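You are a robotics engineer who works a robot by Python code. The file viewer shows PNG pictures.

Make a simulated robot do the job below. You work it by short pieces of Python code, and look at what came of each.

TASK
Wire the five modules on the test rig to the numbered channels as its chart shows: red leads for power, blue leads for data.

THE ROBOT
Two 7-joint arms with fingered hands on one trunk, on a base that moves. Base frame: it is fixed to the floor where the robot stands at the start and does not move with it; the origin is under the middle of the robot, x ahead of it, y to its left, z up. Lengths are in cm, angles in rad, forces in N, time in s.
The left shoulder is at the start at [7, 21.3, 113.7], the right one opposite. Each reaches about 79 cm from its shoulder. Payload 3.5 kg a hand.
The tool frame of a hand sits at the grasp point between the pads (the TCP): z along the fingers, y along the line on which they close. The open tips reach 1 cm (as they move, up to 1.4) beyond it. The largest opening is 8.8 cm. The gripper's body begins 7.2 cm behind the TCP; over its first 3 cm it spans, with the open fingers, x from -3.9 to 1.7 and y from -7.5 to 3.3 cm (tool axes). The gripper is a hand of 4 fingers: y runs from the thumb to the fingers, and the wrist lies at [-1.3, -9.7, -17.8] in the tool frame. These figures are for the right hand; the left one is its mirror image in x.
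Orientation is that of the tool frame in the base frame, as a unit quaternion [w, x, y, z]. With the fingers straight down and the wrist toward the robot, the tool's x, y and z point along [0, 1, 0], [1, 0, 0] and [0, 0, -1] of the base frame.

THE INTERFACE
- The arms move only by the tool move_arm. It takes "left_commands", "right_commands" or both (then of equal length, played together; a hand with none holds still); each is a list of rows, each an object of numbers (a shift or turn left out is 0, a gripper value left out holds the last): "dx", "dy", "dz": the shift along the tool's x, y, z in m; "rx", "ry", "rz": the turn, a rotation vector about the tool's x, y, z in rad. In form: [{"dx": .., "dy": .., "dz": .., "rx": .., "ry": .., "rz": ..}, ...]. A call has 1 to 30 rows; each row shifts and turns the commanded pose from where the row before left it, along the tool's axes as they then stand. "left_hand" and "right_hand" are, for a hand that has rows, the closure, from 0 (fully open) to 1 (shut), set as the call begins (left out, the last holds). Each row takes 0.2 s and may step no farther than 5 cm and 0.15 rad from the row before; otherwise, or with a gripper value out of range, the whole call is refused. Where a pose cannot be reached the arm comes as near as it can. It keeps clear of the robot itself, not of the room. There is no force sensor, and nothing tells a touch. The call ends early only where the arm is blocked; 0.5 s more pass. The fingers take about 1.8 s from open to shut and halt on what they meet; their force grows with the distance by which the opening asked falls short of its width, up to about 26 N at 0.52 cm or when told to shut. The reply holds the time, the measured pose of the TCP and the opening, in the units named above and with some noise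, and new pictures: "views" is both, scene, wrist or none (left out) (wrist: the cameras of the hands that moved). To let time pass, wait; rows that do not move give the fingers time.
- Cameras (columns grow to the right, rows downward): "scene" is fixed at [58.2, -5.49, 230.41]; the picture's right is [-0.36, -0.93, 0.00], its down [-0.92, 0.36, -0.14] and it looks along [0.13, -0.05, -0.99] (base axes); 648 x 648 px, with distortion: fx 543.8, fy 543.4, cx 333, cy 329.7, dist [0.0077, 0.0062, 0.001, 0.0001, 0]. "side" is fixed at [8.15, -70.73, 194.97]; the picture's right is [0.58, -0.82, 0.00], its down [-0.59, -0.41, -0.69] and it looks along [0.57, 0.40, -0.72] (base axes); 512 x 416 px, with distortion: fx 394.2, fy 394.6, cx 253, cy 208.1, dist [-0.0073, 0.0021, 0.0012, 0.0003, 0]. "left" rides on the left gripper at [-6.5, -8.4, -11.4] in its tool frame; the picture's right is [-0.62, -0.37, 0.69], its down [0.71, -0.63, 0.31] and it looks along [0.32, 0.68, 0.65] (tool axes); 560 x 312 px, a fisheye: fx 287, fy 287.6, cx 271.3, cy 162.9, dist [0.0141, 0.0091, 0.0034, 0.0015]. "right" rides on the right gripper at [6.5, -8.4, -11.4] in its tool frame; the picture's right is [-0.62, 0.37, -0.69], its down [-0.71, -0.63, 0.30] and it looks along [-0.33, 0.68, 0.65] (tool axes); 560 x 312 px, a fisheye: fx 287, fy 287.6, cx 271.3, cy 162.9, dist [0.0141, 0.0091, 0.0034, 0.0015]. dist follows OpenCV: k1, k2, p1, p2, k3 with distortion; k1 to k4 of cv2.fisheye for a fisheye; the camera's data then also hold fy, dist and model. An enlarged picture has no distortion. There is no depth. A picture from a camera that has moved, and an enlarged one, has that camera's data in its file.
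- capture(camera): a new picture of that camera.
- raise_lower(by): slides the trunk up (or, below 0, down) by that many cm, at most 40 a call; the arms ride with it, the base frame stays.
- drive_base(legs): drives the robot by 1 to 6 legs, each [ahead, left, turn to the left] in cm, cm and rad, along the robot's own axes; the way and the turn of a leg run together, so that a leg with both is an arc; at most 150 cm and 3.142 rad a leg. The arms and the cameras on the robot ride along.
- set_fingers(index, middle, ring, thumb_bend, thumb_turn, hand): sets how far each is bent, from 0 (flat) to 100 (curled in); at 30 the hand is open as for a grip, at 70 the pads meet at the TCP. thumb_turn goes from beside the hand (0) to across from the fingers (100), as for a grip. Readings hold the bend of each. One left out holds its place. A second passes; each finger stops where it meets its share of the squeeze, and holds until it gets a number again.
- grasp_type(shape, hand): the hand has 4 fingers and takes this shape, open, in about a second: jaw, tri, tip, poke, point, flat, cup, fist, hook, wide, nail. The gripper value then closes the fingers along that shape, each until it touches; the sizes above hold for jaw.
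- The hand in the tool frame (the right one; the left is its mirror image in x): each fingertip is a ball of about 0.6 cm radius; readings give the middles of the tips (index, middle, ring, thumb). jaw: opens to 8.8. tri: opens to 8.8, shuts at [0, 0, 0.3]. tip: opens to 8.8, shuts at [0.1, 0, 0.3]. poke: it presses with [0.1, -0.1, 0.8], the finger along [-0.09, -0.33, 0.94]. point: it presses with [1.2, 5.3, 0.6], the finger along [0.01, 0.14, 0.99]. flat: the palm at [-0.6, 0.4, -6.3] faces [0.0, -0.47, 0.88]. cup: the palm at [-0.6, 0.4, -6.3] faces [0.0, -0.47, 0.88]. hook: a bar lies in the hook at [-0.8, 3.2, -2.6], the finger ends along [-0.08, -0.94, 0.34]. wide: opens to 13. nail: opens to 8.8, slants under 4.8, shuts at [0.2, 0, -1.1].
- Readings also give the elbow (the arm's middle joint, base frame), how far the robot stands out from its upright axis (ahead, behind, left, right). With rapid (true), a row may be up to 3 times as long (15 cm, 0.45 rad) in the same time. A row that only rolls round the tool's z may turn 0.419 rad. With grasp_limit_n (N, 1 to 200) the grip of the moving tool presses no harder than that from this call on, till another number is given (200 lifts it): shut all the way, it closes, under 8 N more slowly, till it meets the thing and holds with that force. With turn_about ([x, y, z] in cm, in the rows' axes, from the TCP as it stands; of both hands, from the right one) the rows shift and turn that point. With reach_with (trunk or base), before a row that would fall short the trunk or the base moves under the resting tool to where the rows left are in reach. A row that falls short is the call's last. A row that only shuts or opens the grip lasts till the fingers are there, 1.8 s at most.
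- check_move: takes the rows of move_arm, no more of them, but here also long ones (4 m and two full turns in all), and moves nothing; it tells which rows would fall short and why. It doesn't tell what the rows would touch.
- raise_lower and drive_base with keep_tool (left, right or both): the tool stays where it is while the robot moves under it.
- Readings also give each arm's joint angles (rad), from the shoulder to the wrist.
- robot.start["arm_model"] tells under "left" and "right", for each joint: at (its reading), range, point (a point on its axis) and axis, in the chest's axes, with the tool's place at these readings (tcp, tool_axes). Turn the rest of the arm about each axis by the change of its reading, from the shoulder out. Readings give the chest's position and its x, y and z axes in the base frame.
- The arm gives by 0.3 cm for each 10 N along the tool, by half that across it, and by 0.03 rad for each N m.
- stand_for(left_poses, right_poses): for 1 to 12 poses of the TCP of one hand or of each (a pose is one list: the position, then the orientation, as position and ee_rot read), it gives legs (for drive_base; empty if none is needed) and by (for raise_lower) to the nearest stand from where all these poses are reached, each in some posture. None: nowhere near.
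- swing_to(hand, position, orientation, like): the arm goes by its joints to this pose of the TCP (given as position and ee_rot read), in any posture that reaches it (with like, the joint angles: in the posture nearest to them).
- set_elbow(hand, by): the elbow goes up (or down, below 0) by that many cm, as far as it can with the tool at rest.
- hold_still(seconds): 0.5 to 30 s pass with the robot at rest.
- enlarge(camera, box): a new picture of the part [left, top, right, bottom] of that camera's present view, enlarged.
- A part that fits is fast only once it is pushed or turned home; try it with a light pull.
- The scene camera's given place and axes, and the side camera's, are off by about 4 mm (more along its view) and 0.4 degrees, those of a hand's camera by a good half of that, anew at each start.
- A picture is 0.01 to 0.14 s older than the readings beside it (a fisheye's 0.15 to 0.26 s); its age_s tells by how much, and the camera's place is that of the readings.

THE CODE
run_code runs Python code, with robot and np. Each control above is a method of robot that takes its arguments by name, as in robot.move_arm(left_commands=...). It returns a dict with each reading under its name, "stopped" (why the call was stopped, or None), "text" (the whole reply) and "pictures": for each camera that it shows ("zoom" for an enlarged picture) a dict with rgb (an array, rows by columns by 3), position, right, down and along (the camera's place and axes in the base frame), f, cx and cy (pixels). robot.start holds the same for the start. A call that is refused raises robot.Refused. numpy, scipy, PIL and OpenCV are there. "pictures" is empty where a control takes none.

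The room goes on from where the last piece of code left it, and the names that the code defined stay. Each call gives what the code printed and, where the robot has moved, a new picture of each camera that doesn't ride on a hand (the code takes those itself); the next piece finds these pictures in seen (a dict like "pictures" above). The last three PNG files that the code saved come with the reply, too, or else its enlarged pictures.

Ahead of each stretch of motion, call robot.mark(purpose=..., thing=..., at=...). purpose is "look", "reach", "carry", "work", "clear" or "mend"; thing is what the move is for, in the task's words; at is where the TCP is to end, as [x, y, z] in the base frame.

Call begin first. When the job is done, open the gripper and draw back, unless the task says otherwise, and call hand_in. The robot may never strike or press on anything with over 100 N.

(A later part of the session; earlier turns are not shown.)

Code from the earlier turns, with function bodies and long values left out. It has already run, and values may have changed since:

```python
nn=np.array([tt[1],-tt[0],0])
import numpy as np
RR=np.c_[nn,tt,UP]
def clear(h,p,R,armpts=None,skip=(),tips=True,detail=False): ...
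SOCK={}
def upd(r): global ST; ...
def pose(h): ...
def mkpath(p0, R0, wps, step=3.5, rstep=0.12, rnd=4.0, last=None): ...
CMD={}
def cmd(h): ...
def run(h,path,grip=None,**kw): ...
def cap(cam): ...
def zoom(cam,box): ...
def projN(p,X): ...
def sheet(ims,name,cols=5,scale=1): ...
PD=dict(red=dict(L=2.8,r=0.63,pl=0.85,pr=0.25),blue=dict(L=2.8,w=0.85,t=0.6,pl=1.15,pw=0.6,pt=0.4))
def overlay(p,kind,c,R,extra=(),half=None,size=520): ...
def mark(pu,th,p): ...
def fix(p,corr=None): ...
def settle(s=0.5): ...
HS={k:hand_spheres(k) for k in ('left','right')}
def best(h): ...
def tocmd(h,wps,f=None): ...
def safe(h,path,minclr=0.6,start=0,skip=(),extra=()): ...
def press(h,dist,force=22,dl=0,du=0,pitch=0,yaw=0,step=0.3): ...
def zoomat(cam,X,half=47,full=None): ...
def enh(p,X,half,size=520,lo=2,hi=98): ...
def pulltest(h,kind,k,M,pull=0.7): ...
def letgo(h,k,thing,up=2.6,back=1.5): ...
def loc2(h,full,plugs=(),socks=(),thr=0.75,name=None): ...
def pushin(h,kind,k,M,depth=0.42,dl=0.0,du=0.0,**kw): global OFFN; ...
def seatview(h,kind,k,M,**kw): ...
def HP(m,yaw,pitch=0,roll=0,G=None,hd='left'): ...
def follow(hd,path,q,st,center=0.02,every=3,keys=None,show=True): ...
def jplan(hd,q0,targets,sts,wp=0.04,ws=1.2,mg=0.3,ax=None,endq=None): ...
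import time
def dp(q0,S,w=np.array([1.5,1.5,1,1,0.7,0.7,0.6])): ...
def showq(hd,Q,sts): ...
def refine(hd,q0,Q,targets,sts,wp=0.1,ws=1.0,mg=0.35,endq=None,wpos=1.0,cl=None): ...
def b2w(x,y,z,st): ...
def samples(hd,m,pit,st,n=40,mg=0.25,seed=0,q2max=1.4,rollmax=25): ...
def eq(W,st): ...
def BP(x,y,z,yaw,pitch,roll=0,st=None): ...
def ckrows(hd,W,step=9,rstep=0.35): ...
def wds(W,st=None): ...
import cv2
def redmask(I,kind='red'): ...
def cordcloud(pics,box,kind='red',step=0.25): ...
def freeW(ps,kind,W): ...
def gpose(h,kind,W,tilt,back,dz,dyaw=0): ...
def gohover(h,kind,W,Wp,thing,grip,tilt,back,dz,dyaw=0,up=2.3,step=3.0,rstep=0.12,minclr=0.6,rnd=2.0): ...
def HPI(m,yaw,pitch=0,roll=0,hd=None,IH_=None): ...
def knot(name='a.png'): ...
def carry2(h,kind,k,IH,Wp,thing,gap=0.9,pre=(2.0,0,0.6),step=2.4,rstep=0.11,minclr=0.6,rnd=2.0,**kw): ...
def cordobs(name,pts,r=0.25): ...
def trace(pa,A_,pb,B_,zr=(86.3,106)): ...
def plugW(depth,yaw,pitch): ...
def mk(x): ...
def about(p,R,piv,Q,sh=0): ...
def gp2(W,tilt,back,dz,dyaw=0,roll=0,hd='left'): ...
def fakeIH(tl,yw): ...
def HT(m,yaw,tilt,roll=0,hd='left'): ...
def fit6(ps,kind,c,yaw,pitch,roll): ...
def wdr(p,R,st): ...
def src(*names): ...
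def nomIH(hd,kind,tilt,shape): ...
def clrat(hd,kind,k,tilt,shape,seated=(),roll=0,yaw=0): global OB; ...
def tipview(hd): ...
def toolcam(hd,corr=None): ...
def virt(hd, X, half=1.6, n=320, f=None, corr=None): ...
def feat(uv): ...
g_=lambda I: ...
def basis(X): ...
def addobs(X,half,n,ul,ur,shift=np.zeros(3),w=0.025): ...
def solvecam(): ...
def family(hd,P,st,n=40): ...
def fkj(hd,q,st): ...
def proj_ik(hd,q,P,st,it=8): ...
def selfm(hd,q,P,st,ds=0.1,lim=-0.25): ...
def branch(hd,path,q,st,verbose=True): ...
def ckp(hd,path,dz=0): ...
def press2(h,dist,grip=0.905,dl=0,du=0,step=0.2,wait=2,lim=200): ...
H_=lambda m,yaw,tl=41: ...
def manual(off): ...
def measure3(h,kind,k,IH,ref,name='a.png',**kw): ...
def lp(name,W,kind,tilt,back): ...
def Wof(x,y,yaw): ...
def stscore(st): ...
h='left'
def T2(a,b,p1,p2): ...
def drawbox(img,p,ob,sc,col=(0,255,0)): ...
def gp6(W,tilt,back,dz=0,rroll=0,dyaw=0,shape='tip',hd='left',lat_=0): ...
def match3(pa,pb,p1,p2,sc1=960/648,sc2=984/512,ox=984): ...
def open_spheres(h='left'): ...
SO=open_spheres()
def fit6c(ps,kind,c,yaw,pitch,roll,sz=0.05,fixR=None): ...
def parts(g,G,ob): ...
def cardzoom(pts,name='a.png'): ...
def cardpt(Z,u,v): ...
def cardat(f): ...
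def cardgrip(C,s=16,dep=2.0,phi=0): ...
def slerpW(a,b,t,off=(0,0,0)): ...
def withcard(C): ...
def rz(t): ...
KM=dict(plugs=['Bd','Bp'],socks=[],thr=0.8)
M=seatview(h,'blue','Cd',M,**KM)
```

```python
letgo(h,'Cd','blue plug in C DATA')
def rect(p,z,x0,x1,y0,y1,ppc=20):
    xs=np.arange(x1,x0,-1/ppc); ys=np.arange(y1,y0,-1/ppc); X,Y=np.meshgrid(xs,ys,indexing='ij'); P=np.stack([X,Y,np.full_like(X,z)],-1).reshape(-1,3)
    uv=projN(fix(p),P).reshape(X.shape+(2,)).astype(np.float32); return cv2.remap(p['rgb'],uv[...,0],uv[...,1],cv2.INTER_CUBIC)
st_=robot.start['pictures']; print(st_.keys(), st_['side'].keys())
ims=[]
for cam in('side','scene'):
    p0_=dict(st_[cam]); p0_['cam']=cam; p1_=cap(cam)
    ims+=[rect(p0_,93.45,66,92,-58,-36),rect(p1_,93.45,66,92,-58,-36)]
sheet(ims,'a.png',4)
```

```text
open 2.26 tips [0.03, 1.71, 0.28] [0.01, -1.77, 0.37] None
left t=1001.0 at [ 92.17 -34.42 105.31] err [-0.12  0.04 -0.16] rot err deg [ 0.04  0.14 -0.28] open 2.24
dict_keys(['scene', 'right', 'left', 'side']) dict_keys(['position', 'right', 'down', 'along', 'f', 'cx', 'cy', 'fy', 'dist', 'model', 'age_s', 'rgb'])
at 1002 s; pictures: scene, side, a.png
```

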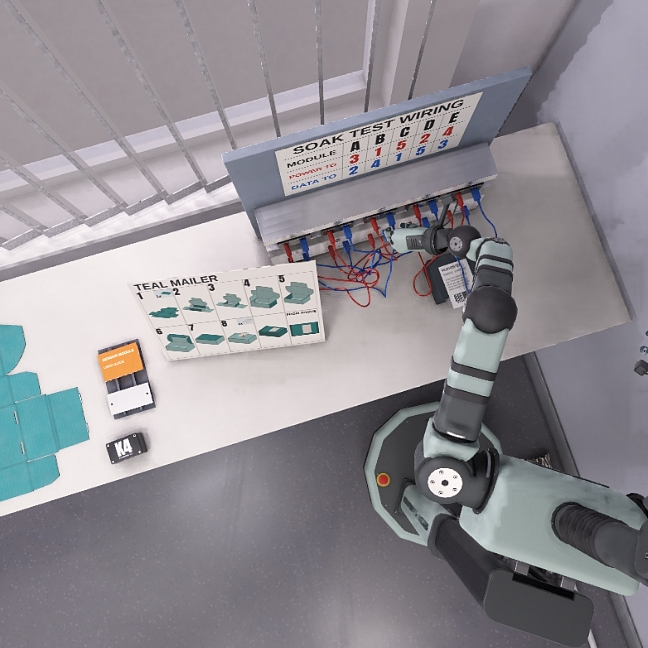

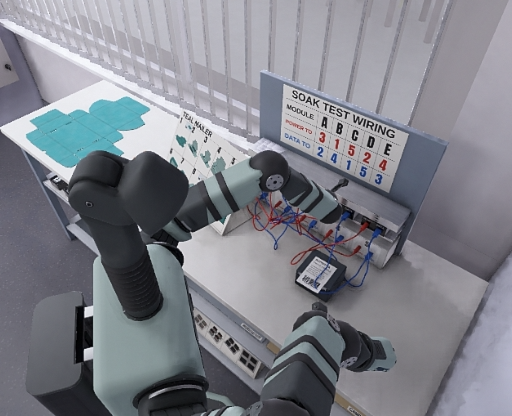

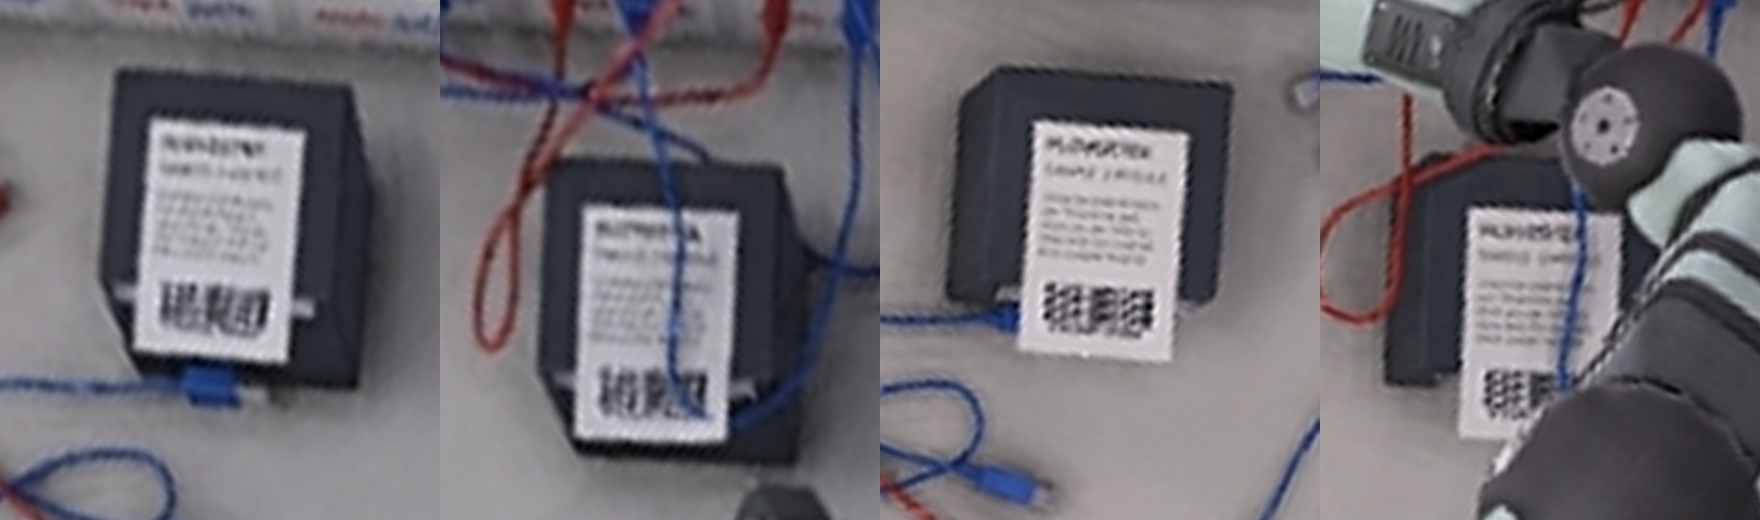

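```python
a=best(h); HS['left']=SO
print(ST.get('right_opening'),clear('right',*pose('right'),detail=True))
Wq=[(a[0]+np.array([-3,0,2.6]),a[1]),(np.array([76,-31,114.]),a[1])]
path=mkpath(*cmd(h),tocmd(h,Wq),step=2.6,rnd=2.0); print(len(path),wds(path))
print([min(clear(h,*p_,detail=True).items(),key=lambda t:t[1],default=None) for p_ in path])
safe(h,path,minclr=1.0)
mark('clear','wired test rig',Wq[-1][0])
try: run(h,path,grip=0.0,grasp_limit_n=200,right_commands=[{'dx':0.0}]*len(path),right_hand=0.0)
except Exception as e: print('ERR',e)
settle(); print(ST.get('left_opening'),ST.get('right_opening'),pose('left')[0],pose('right')[0])
```

```text
2.1 {}
9 [46.0, 44.0, 42.0, 40.0, 37.0, 35.0, 33.0, 32.0, 31.0]
[('plugCp', 2.9), ('cordR2_0', 5.2), None, None, None, None, None, None, None]
left 9 rows; worst clr (4.49, 'plugDp', 0) min margin 0.31 max err 0.00 q [ 2.57 -0.01  0.29  2.2   1.1  -0.36  2.19] elbow [ 54.43 -31.8  151.07]
every row is in reach
left t=1004.3 at [ 75.94 -30.86 114.12] err [-0.18  0.1  -0.02] rot err deg [ 0.04  0.14 -0.28] open 8.58
8.58 8.59 [ 75.95 -30.87 114.11] [ 46.99 -70.43 117.82]
at 1005 s; pictures: scene, side
```

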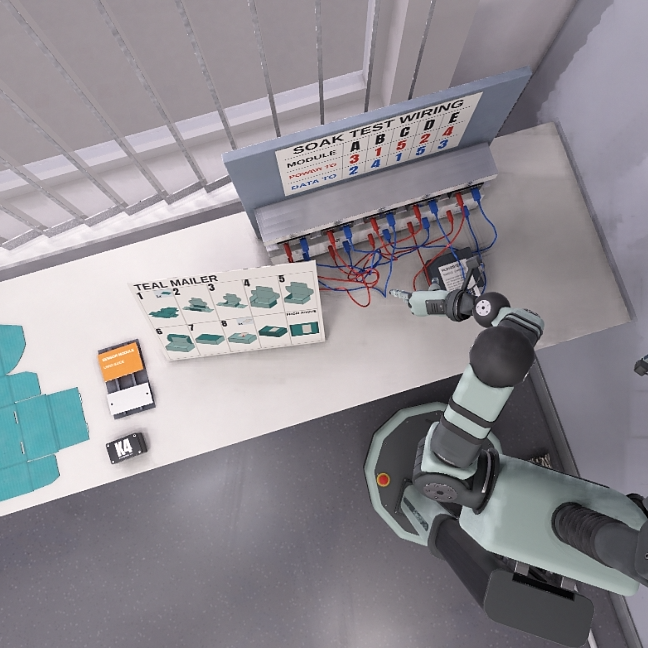

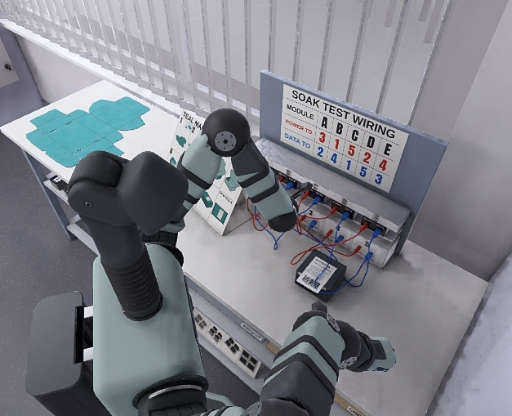

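```python
keys=[m+s for m in 'ABCDE' for s in 'pd']+[m+s for m in '12345' for s in 'pd']
ims=[]
for k in keys:
    p=zoomat('scene',SOCK[k],54); I=overlay(p,'red' if k[1]=='p' else 'blue',SOCK[k]-nn*0.02,RR,size=390,half=2.3); I=np.ascontiguousarray(np.array(I)); cv2.putText(I,k,(8,30),cv2.FONT_HERSHEY_SIMPLEX,1,(255,255,0),2); ims.append(I)
sheet(ims[:10],'a.png',5); sheet(ims[10:],'b.png',5)
```

```text
at 1005 s; pictures: a.png, b.png
```

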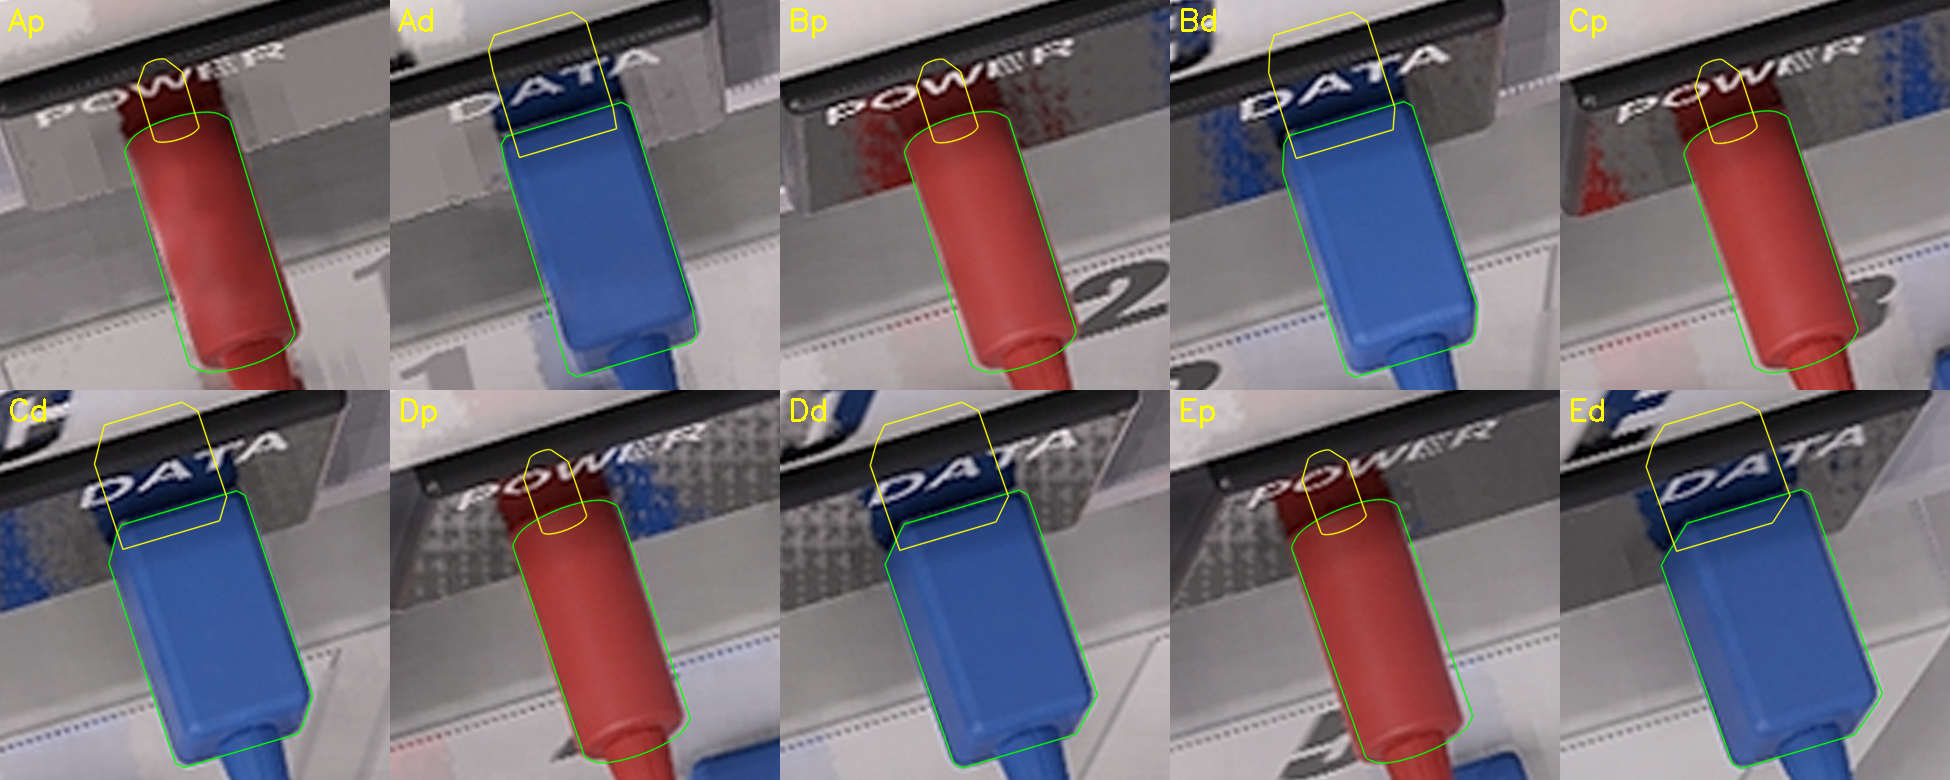

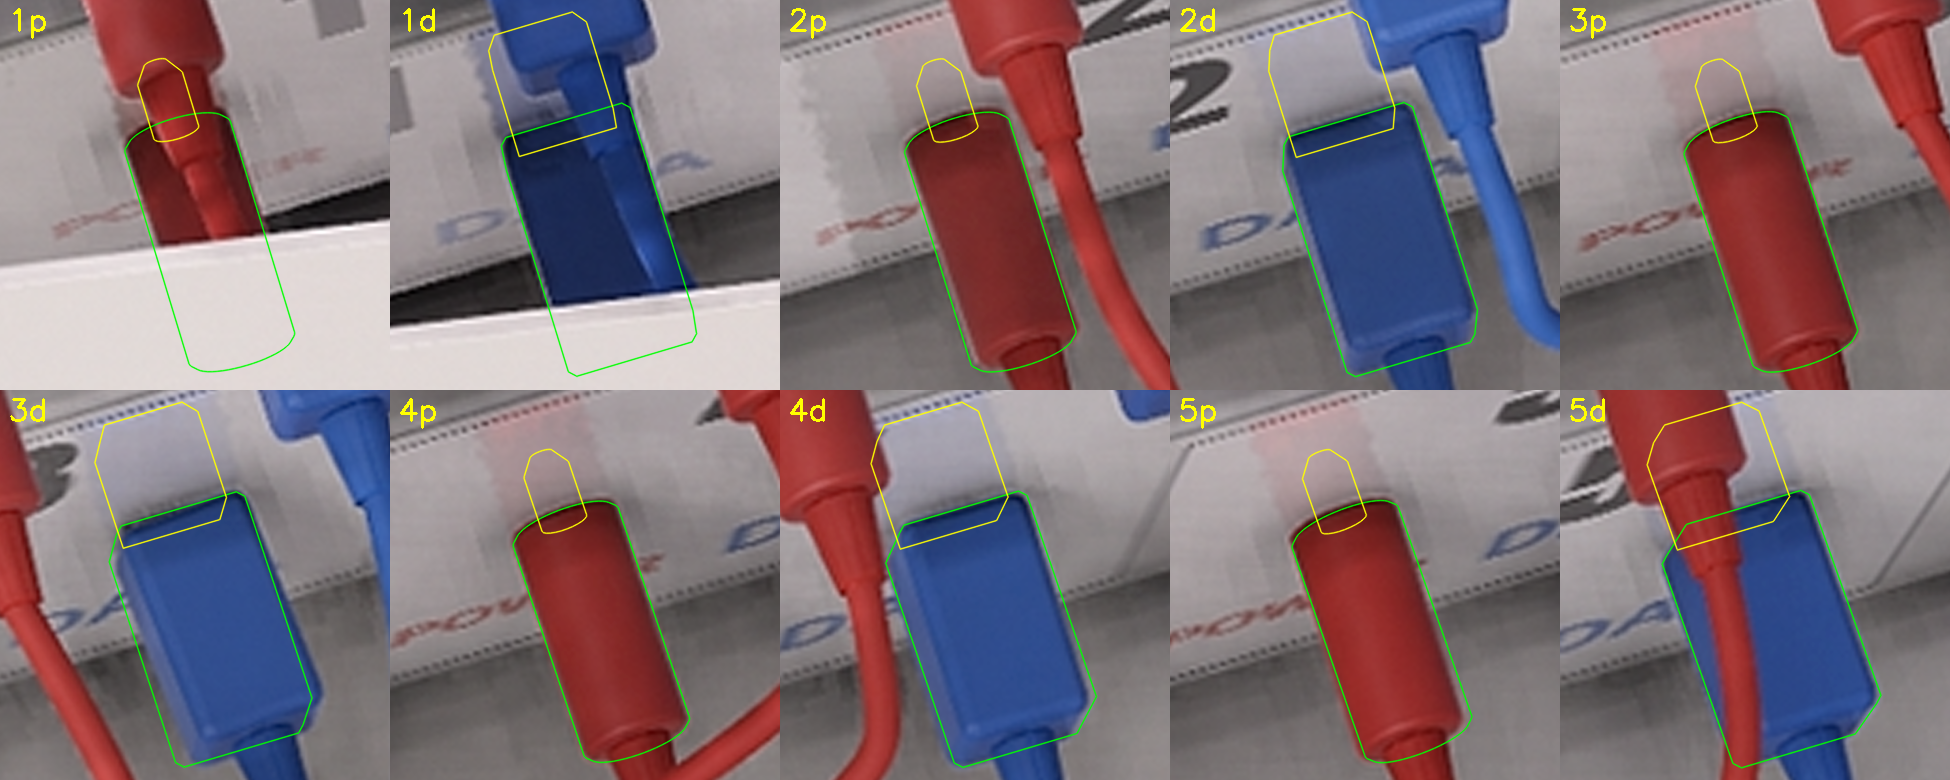

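```python
ims=[]
for k in['2d','3d','4d','5d','Cd','Dd']:
    ps=[zoomat('scene',SOCK[k],54),zoomat('side',SOCK[k],43)]
    try:
        print(k,end=' '); W_=fit6(ps,'blue',SOCK[k]-nn*(0.02+PD['blue']['L']/2),-4.55,0,0); e=RR.T@(W_[0]-SOCK[k]); A_=RR.T@W_[1]
        print('   face',np.round(e,3),'yaw %.1f pitch %.1f'%(np.degrees(np.arcsin(A_[1,0])),np.degrees(np.arcsin(A_[2,0]))))
    except Exception as ex: print(ex)
    if k in('3d','4d','5d'): ims.append((enh(ps[0],SOCK[k]-nn*0.6,1.9,620)[0],enh(ps[1],SOCK[k]-nn*0.6,2.3,620)[0]))
sheet([i[0] for i in ims]+[i[1] for i in ims],'a.png',3)
full=cap(h); sheet([cv2.resize(full['rgb'],(1400,780),interpolation=cv2.INTER_CUBIC)],'b.png',1)
```

```text
2d fit n [79] med|r| 0.007 inl 0.95
[ 96.31 -24.03  90.33] [-5.5 -4.3 -2.2]
   face [ 0.21 -0.12 -0.9 ] yaw -0.9 pitch -4.3
3d fit n [82, 73] med|r| 0.008 inl 0.98
[ 95.18 -34.98  91.1 ] [-1.   1.5 -2. ]
   face [-0.04 -0.02  0.01] yaw 3.5 pitch 1.5
4d fit n [80, 52] med|r| 0.007 inl 0.97
[ 94.34 -45.81  91.1 ] [-5.4  1.8 -1.4]
   face [-0.01  0.03  0.01] yaw -0.8 pitch 1.8
5d fit n [65, 59] med|r| 0.011 inl 0.94
[ 93.48 -56.8   91.08] [-3.8  2.9  0. ]
   face [0.   0.03 0.02] yaw 0.8 pitch 2.9
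Cd fit n [82, 77] med|r| 0.008 inl 0.96
[ 95.22 -34.9  102.6 ] [-4.2  2.  -1.9]
   face [-0.01 -0.01  0.01] yaw 0.3 pitch 2.0
Dd fit n [83, 77] med|r| 0.011 inl 0.98
[ 94.34 -45.84 102.58] [-4.3  2.  -0.5]
   face [-0.01  0.02 -0.01] yaw 0.2 pitch 2.0
at 1005 s; pictures: a.png, b.png
```

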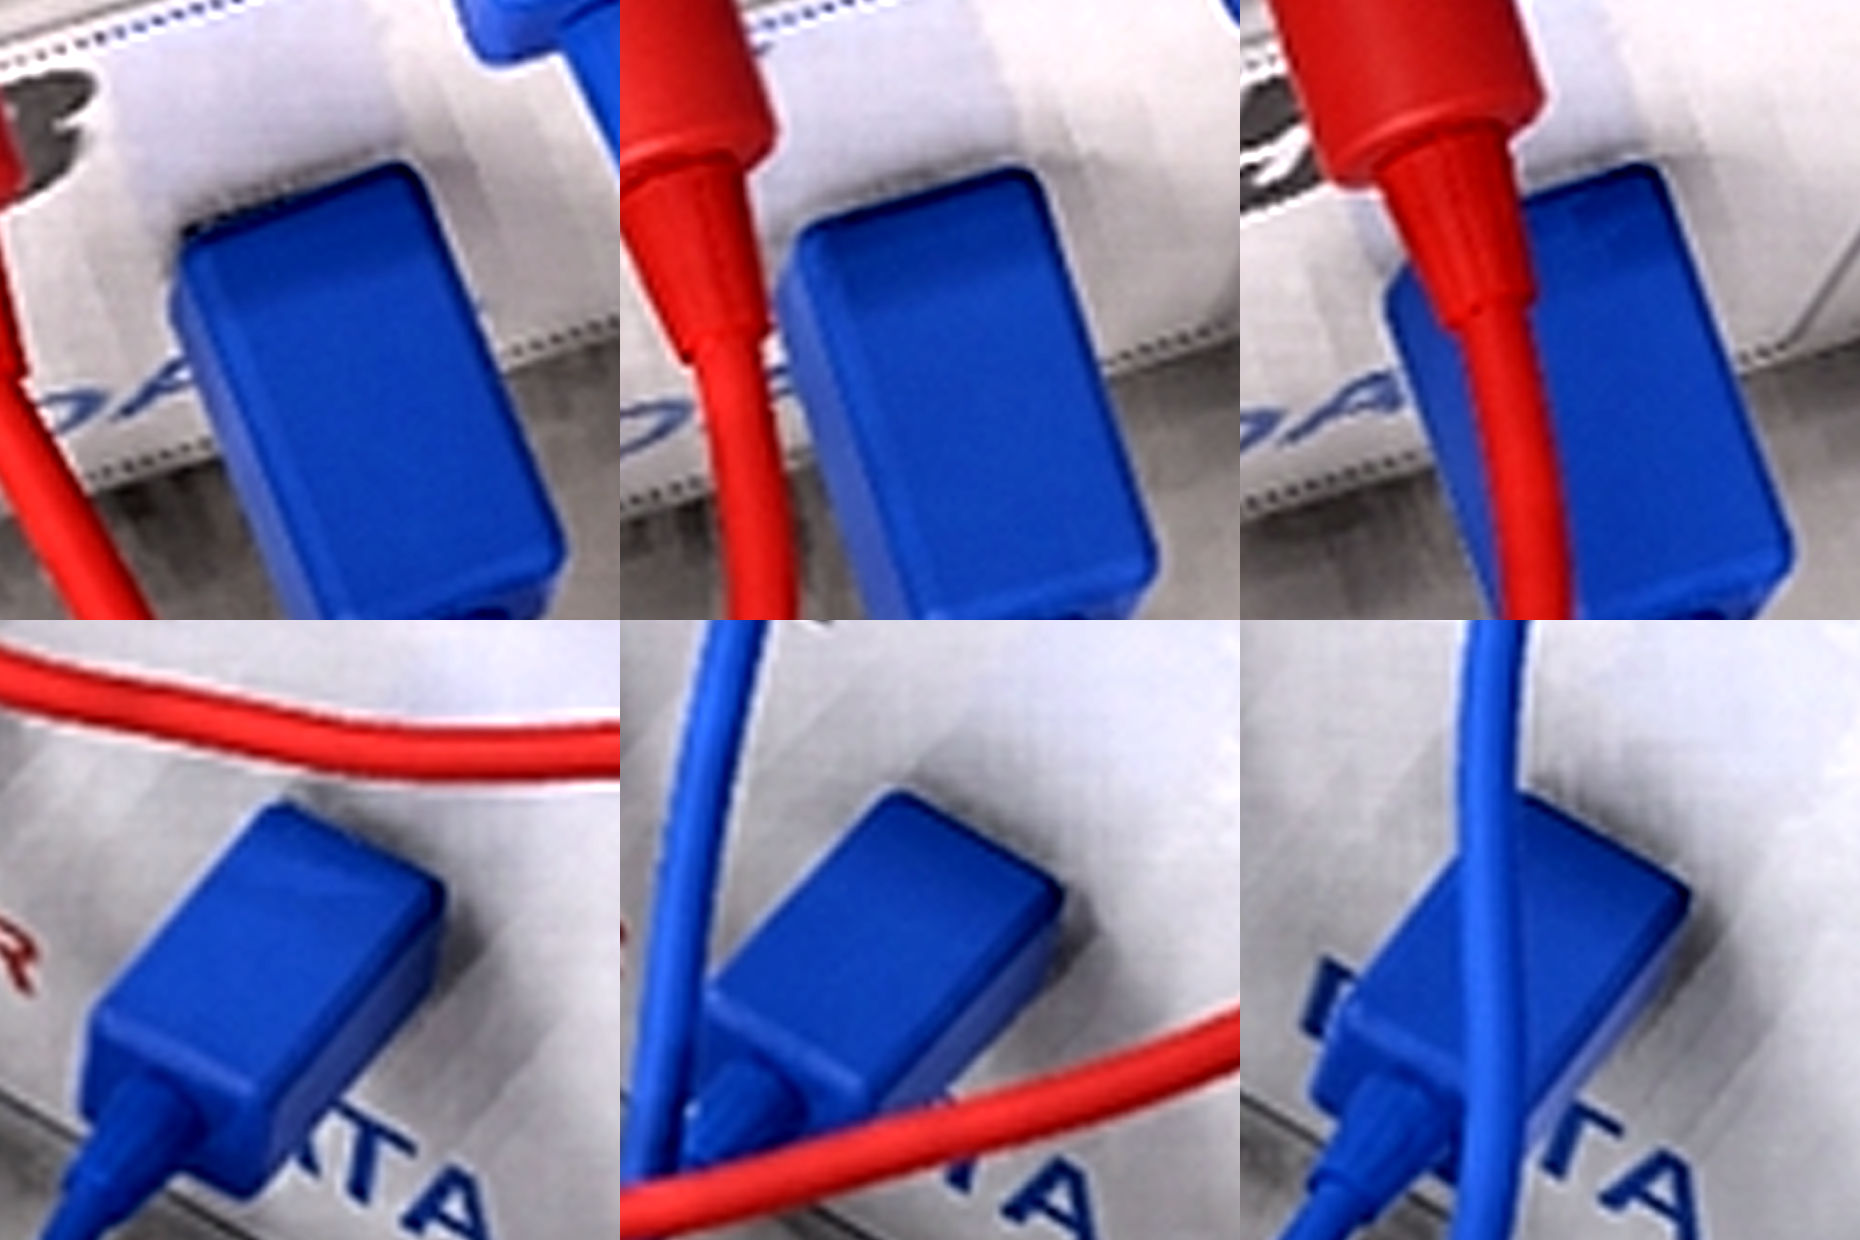

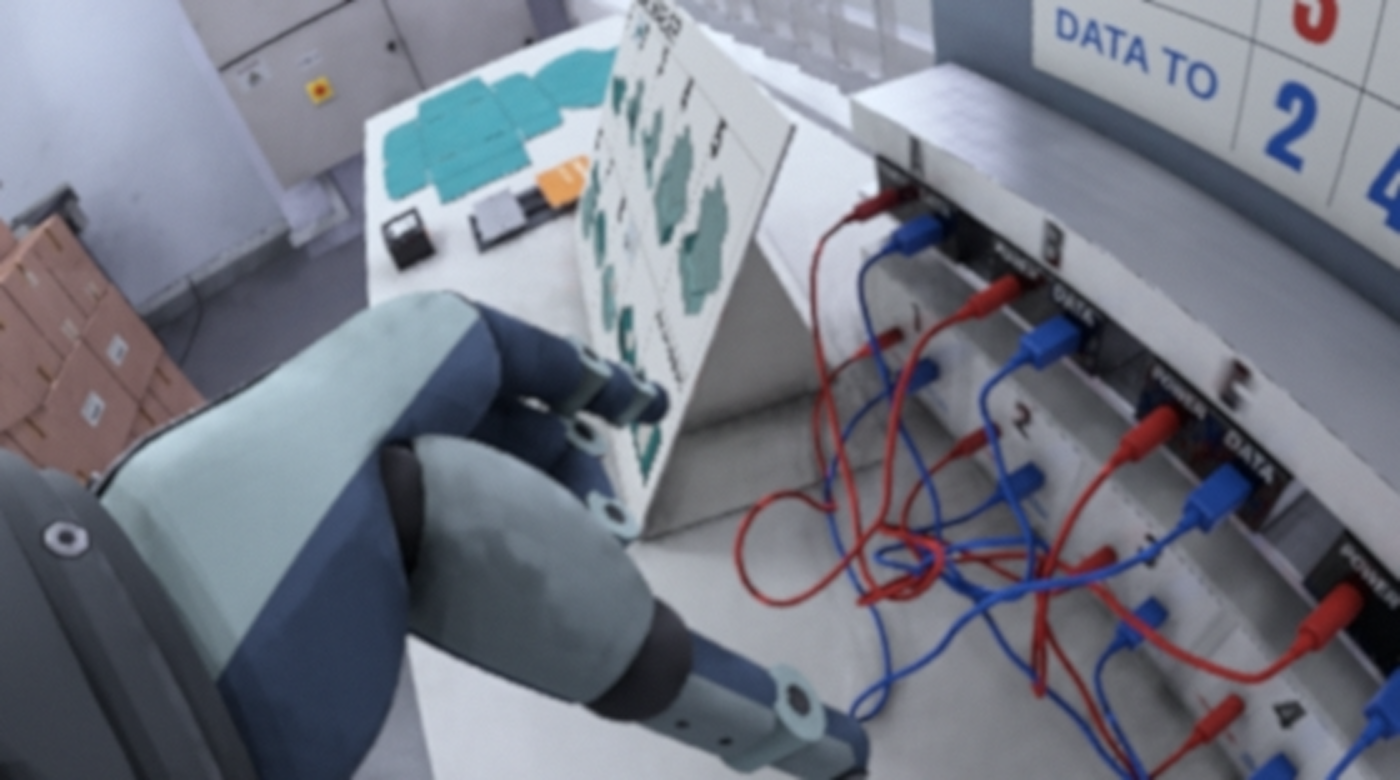

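```python
found=[]
def scan(o,name,depth=0):
    if isinstance(o,dict):
        if 'rgb' in o and 'position' in o:
            found.append((name,o)); return
        if depth<2:
            for k,v in list(o.items())[:60]: scan(v,name+'/'+str(k),depth+1)
    elif isinstance(o,(list,tuple)) and depth<2 and len(o)<60:
        for i,v in enumerate(o): scan(v,name+'/%d'%i,depth+1)
for n,v in list(globals().items()):
    if n not in('found','seen','robot'): scan(v,n)
ims=[];seen_=set()
for n,p in found:
    if id(p) in seen_ or p.get('cam')!='scene': continue
    seen_.add(id(p))
    try: uv=projN(fix(p),SOCK['3d']-nn*1.4)
    except Exception: continue
    H_,W_=p['rgb'].shape[:2]
    if p['f']>1500 and 60<uv[0]<W_-60 and 60<uv[1]<H_-60:
        I=np.ascontiguousarray(np.array(overlay(p,'blue',SOCK['3d']-nn*0.02,RR,size=320,half=2.4))); cv2.putText(I,n[:14],(5,22),cv2.FONT_HERSHEY_SIMPLEX,0.7,(255,255,0),2); ims.append(I); print(n,p.get('time',''),end='; ')
print(len(ims))
if ims: sheet(ims[:24],'a.png',6)
```

```text
M/scene ; tb ; pics/0 ; k1 ; 4
at 1005 s; pictures: a.png
```

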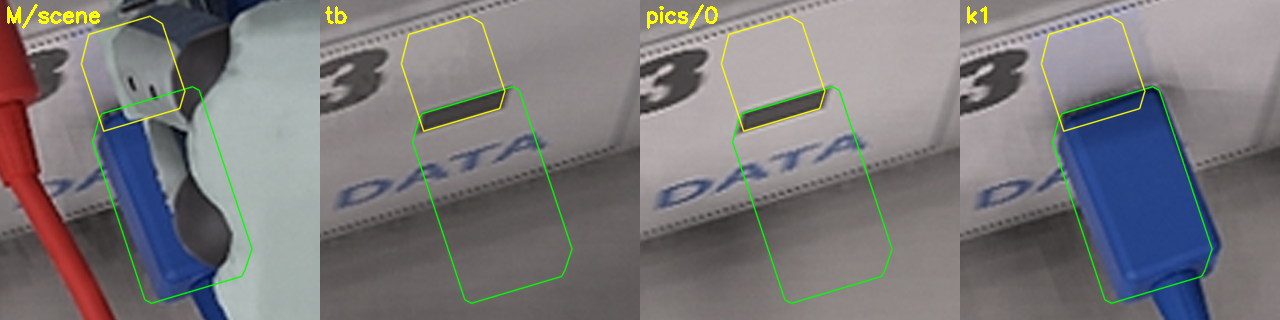

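```python
import glob
fs=sorted(glob.glob('*.png')); print(len(fs),fs[:5],fs[-8:])
```

```text
3 ['a.png', 'b.png', 'c.png'] ['a.png', 'b.png', 'c.png']
at 1005 s; pictures: none, as the robot has not moved
```

```python
za=zoomat('scene',np.array([88,-22,95]),54); zb=zoomat('scene',np.array([85,-47,95]),60)
sheet([cv2.resize(z['rgb'],(980,980),interpolation=cv2.INTER_CUBIC) for z in(za,zb)],'a.png',2)
P0=robot.start['pictures']['scene']['rgb']; P1=cap('scene')['rgb']
ch=zoom('scene',[265,85,495,205])['rgb']
sheet([cv2.resize(P0[60:540,0:640],(960,720),interpolation=cv2.INTER_CUBIC),cv2.resize(P1[60:540,0:640],(960,720),interpolation=cv2.INTER_CUBIC),cv2.resize(ch,(900,int(900*ch.shape[0]/ch.shape[1])),interpolation=cv2.INTER_CUBIC)],'b.png',2)
```

```text
at 1005 s; pictures: a.png, b.png
```

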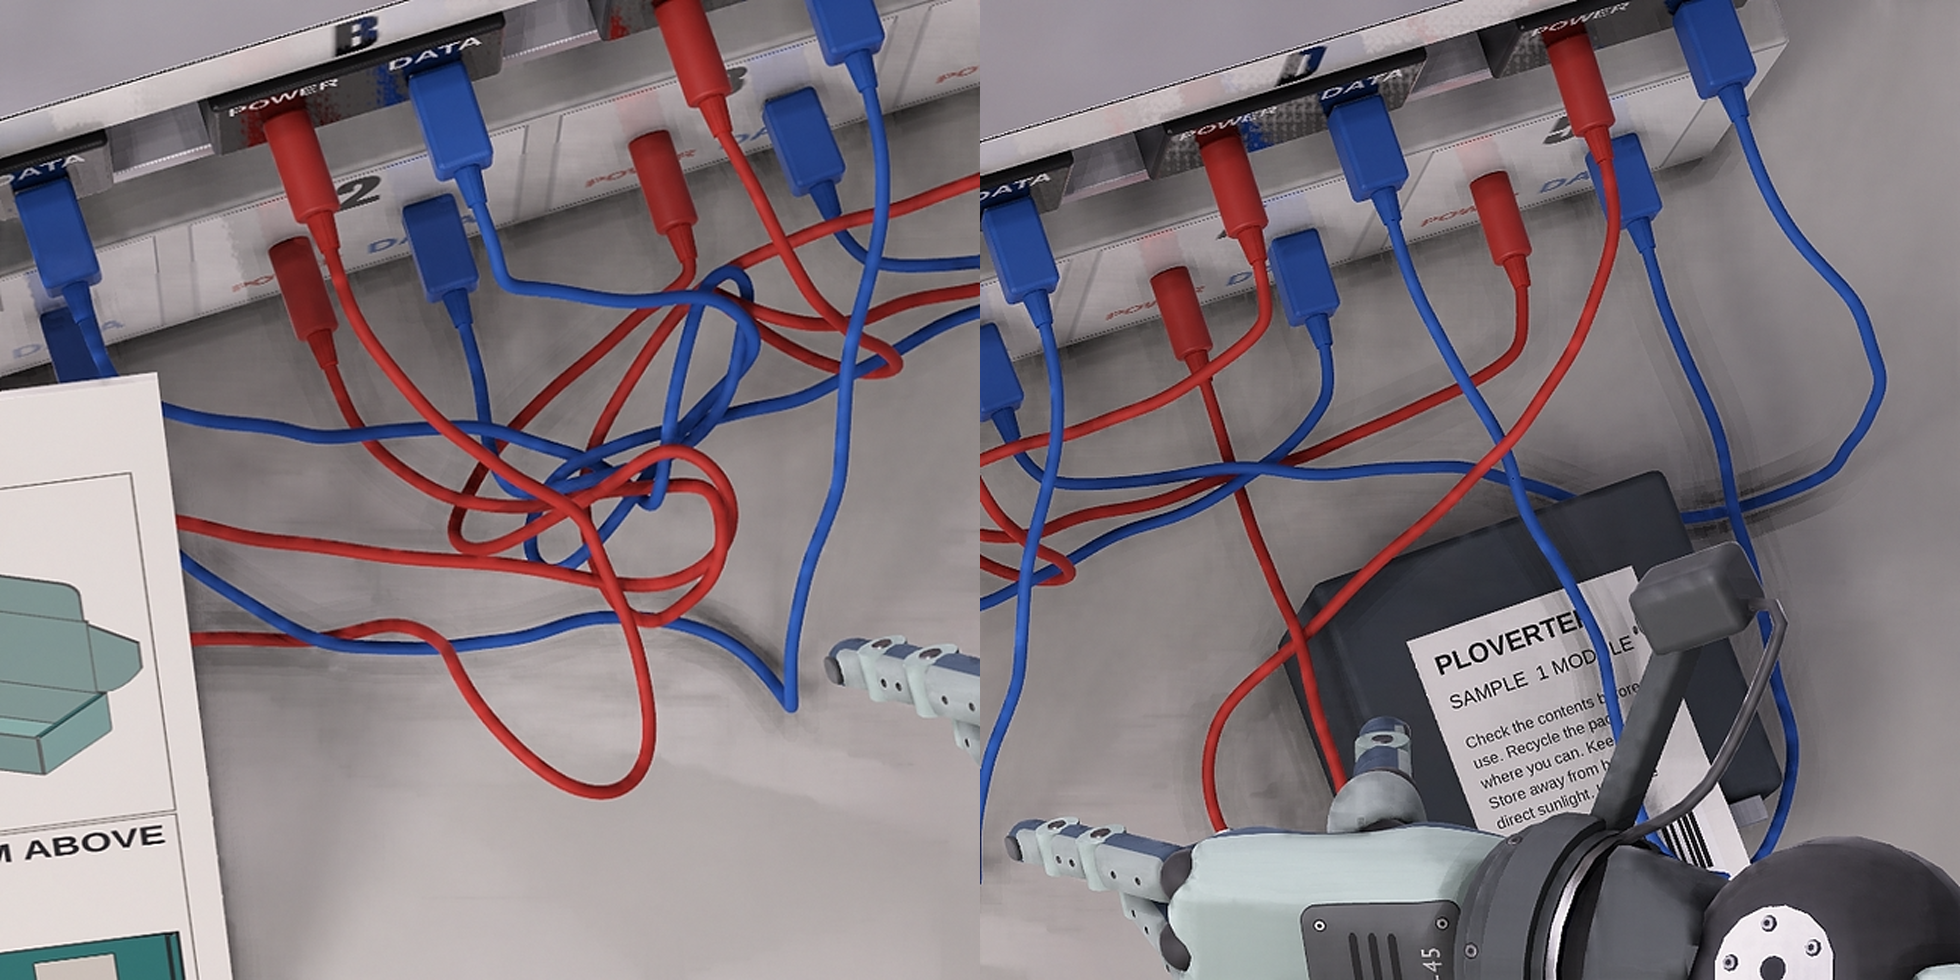

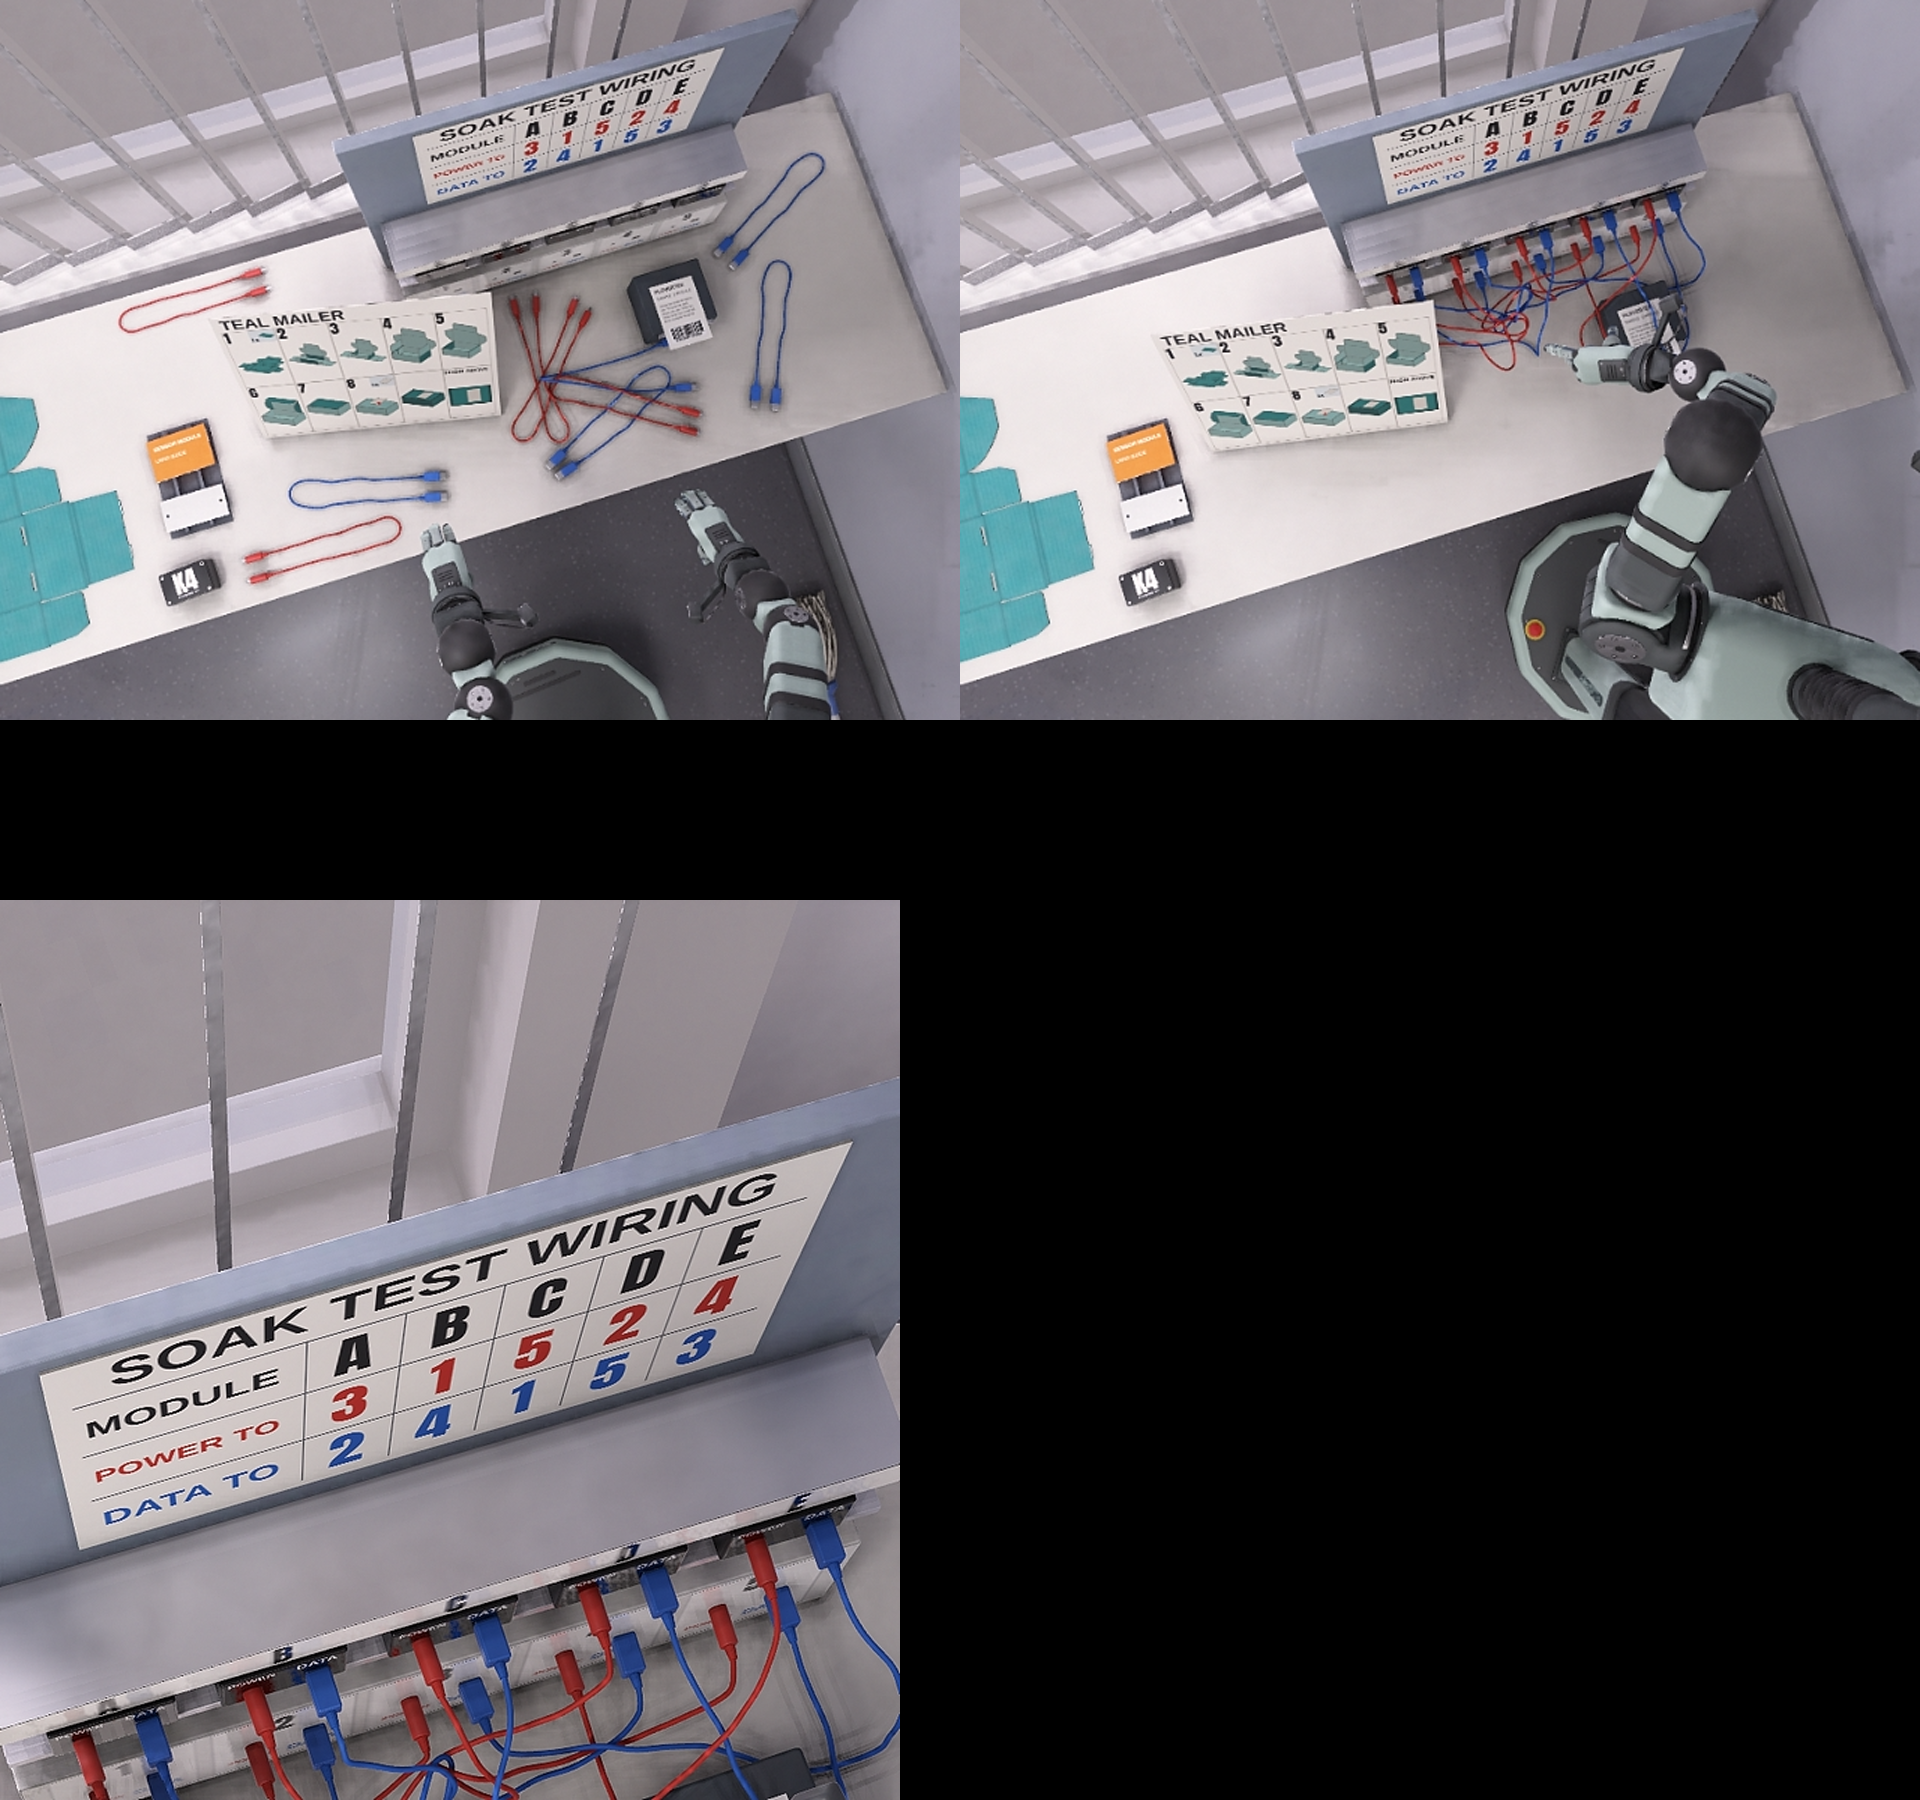

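```python
full=loc2(h,cap(h),['Bd','Ad','Cd','2d'],[],0.8); ims=[]
for k in['1p','1d','2p','2d']:
    p=zoomat(h,SOCK[k]-nn*1.3,26,full); p['dx']=full['dx']; ims.append(overlay(p,'red' if k[1]=='p' else 'blue',SOCK[k]-nn*0.02,RR,size=480,half=2.8))
for P_ in(robot.start['pictures']['scene']['rgb'],cap('scene')['rgb']): ims.append(cv2.resize(P_[420:540,480:600],(480,480),interpolation=cv2.INTER_CUBIC))
sheet(ims,'a.png',4)
```

```text
loc2 [('Bd', 70, 0.01), ('Ad', 62, 0.016), ('Cd', 74, 0.009), ('2d', 57, 0.009)] shift [-0.05 -0.04  0.09] rot [-0.03  0.    0.  ]
at 1005 s; pictures: a.png
```

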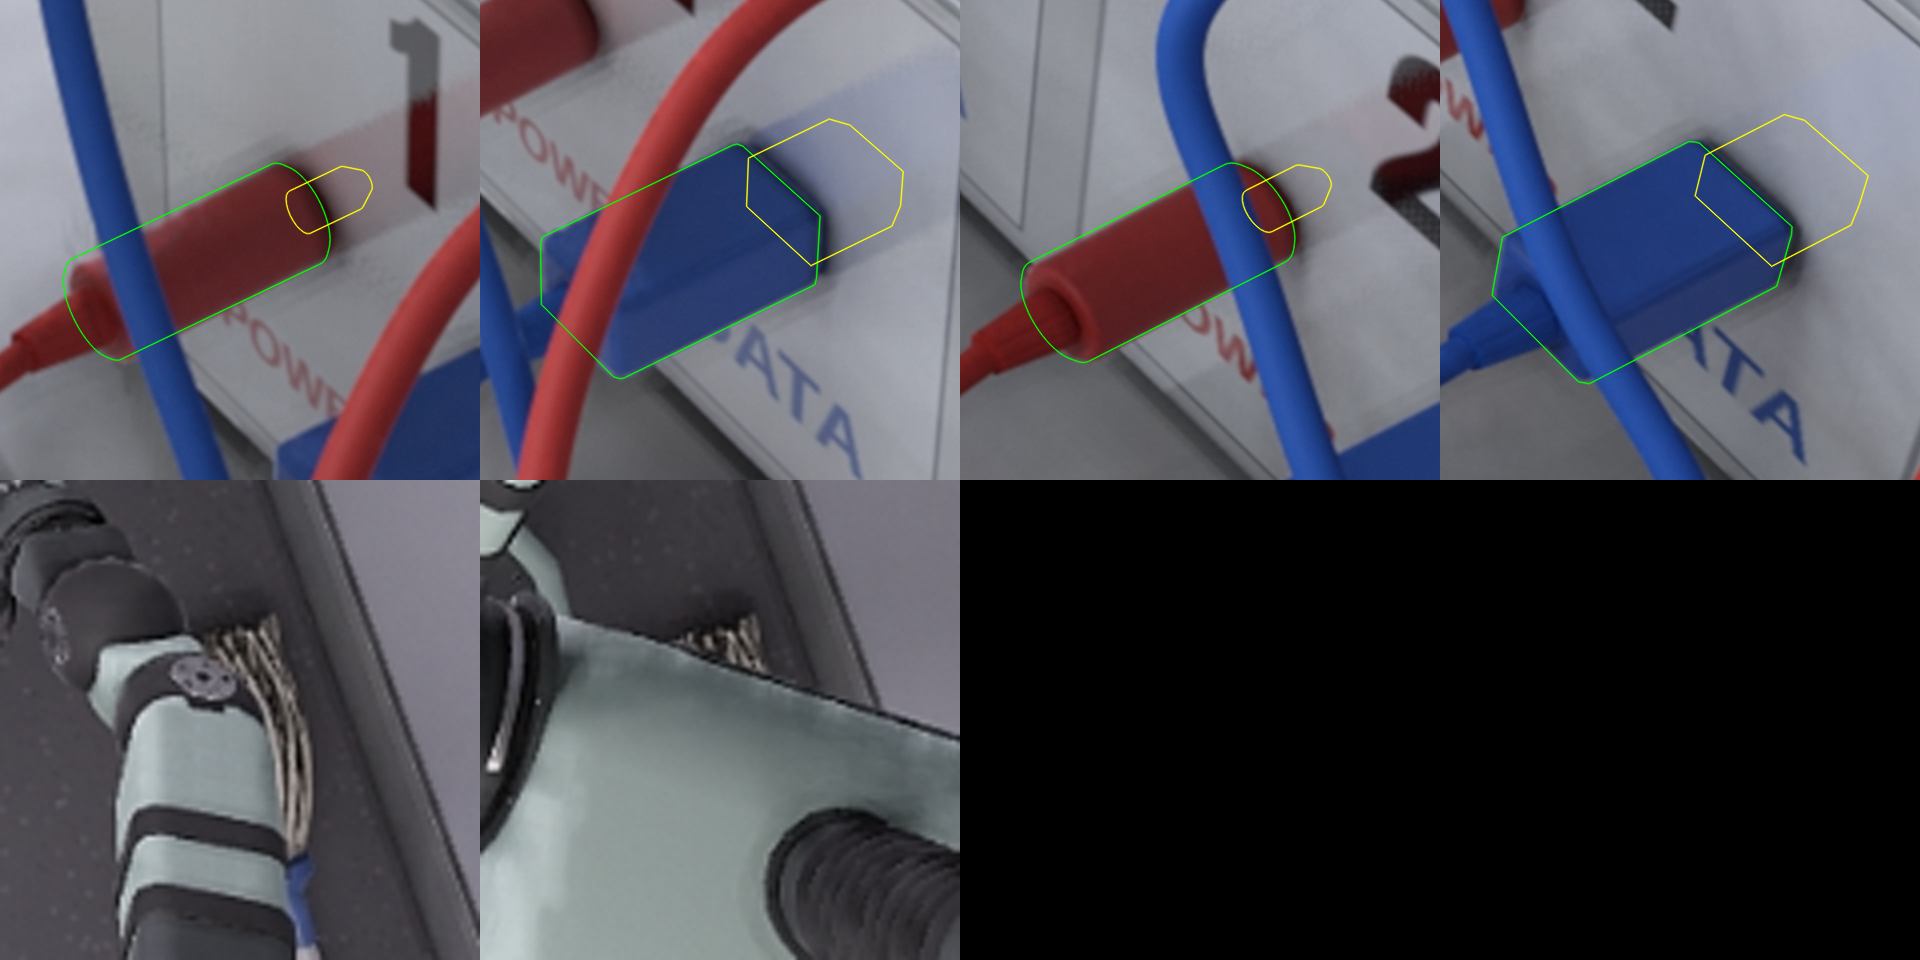

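Request:
hand_in()

```text
Handed in.
```

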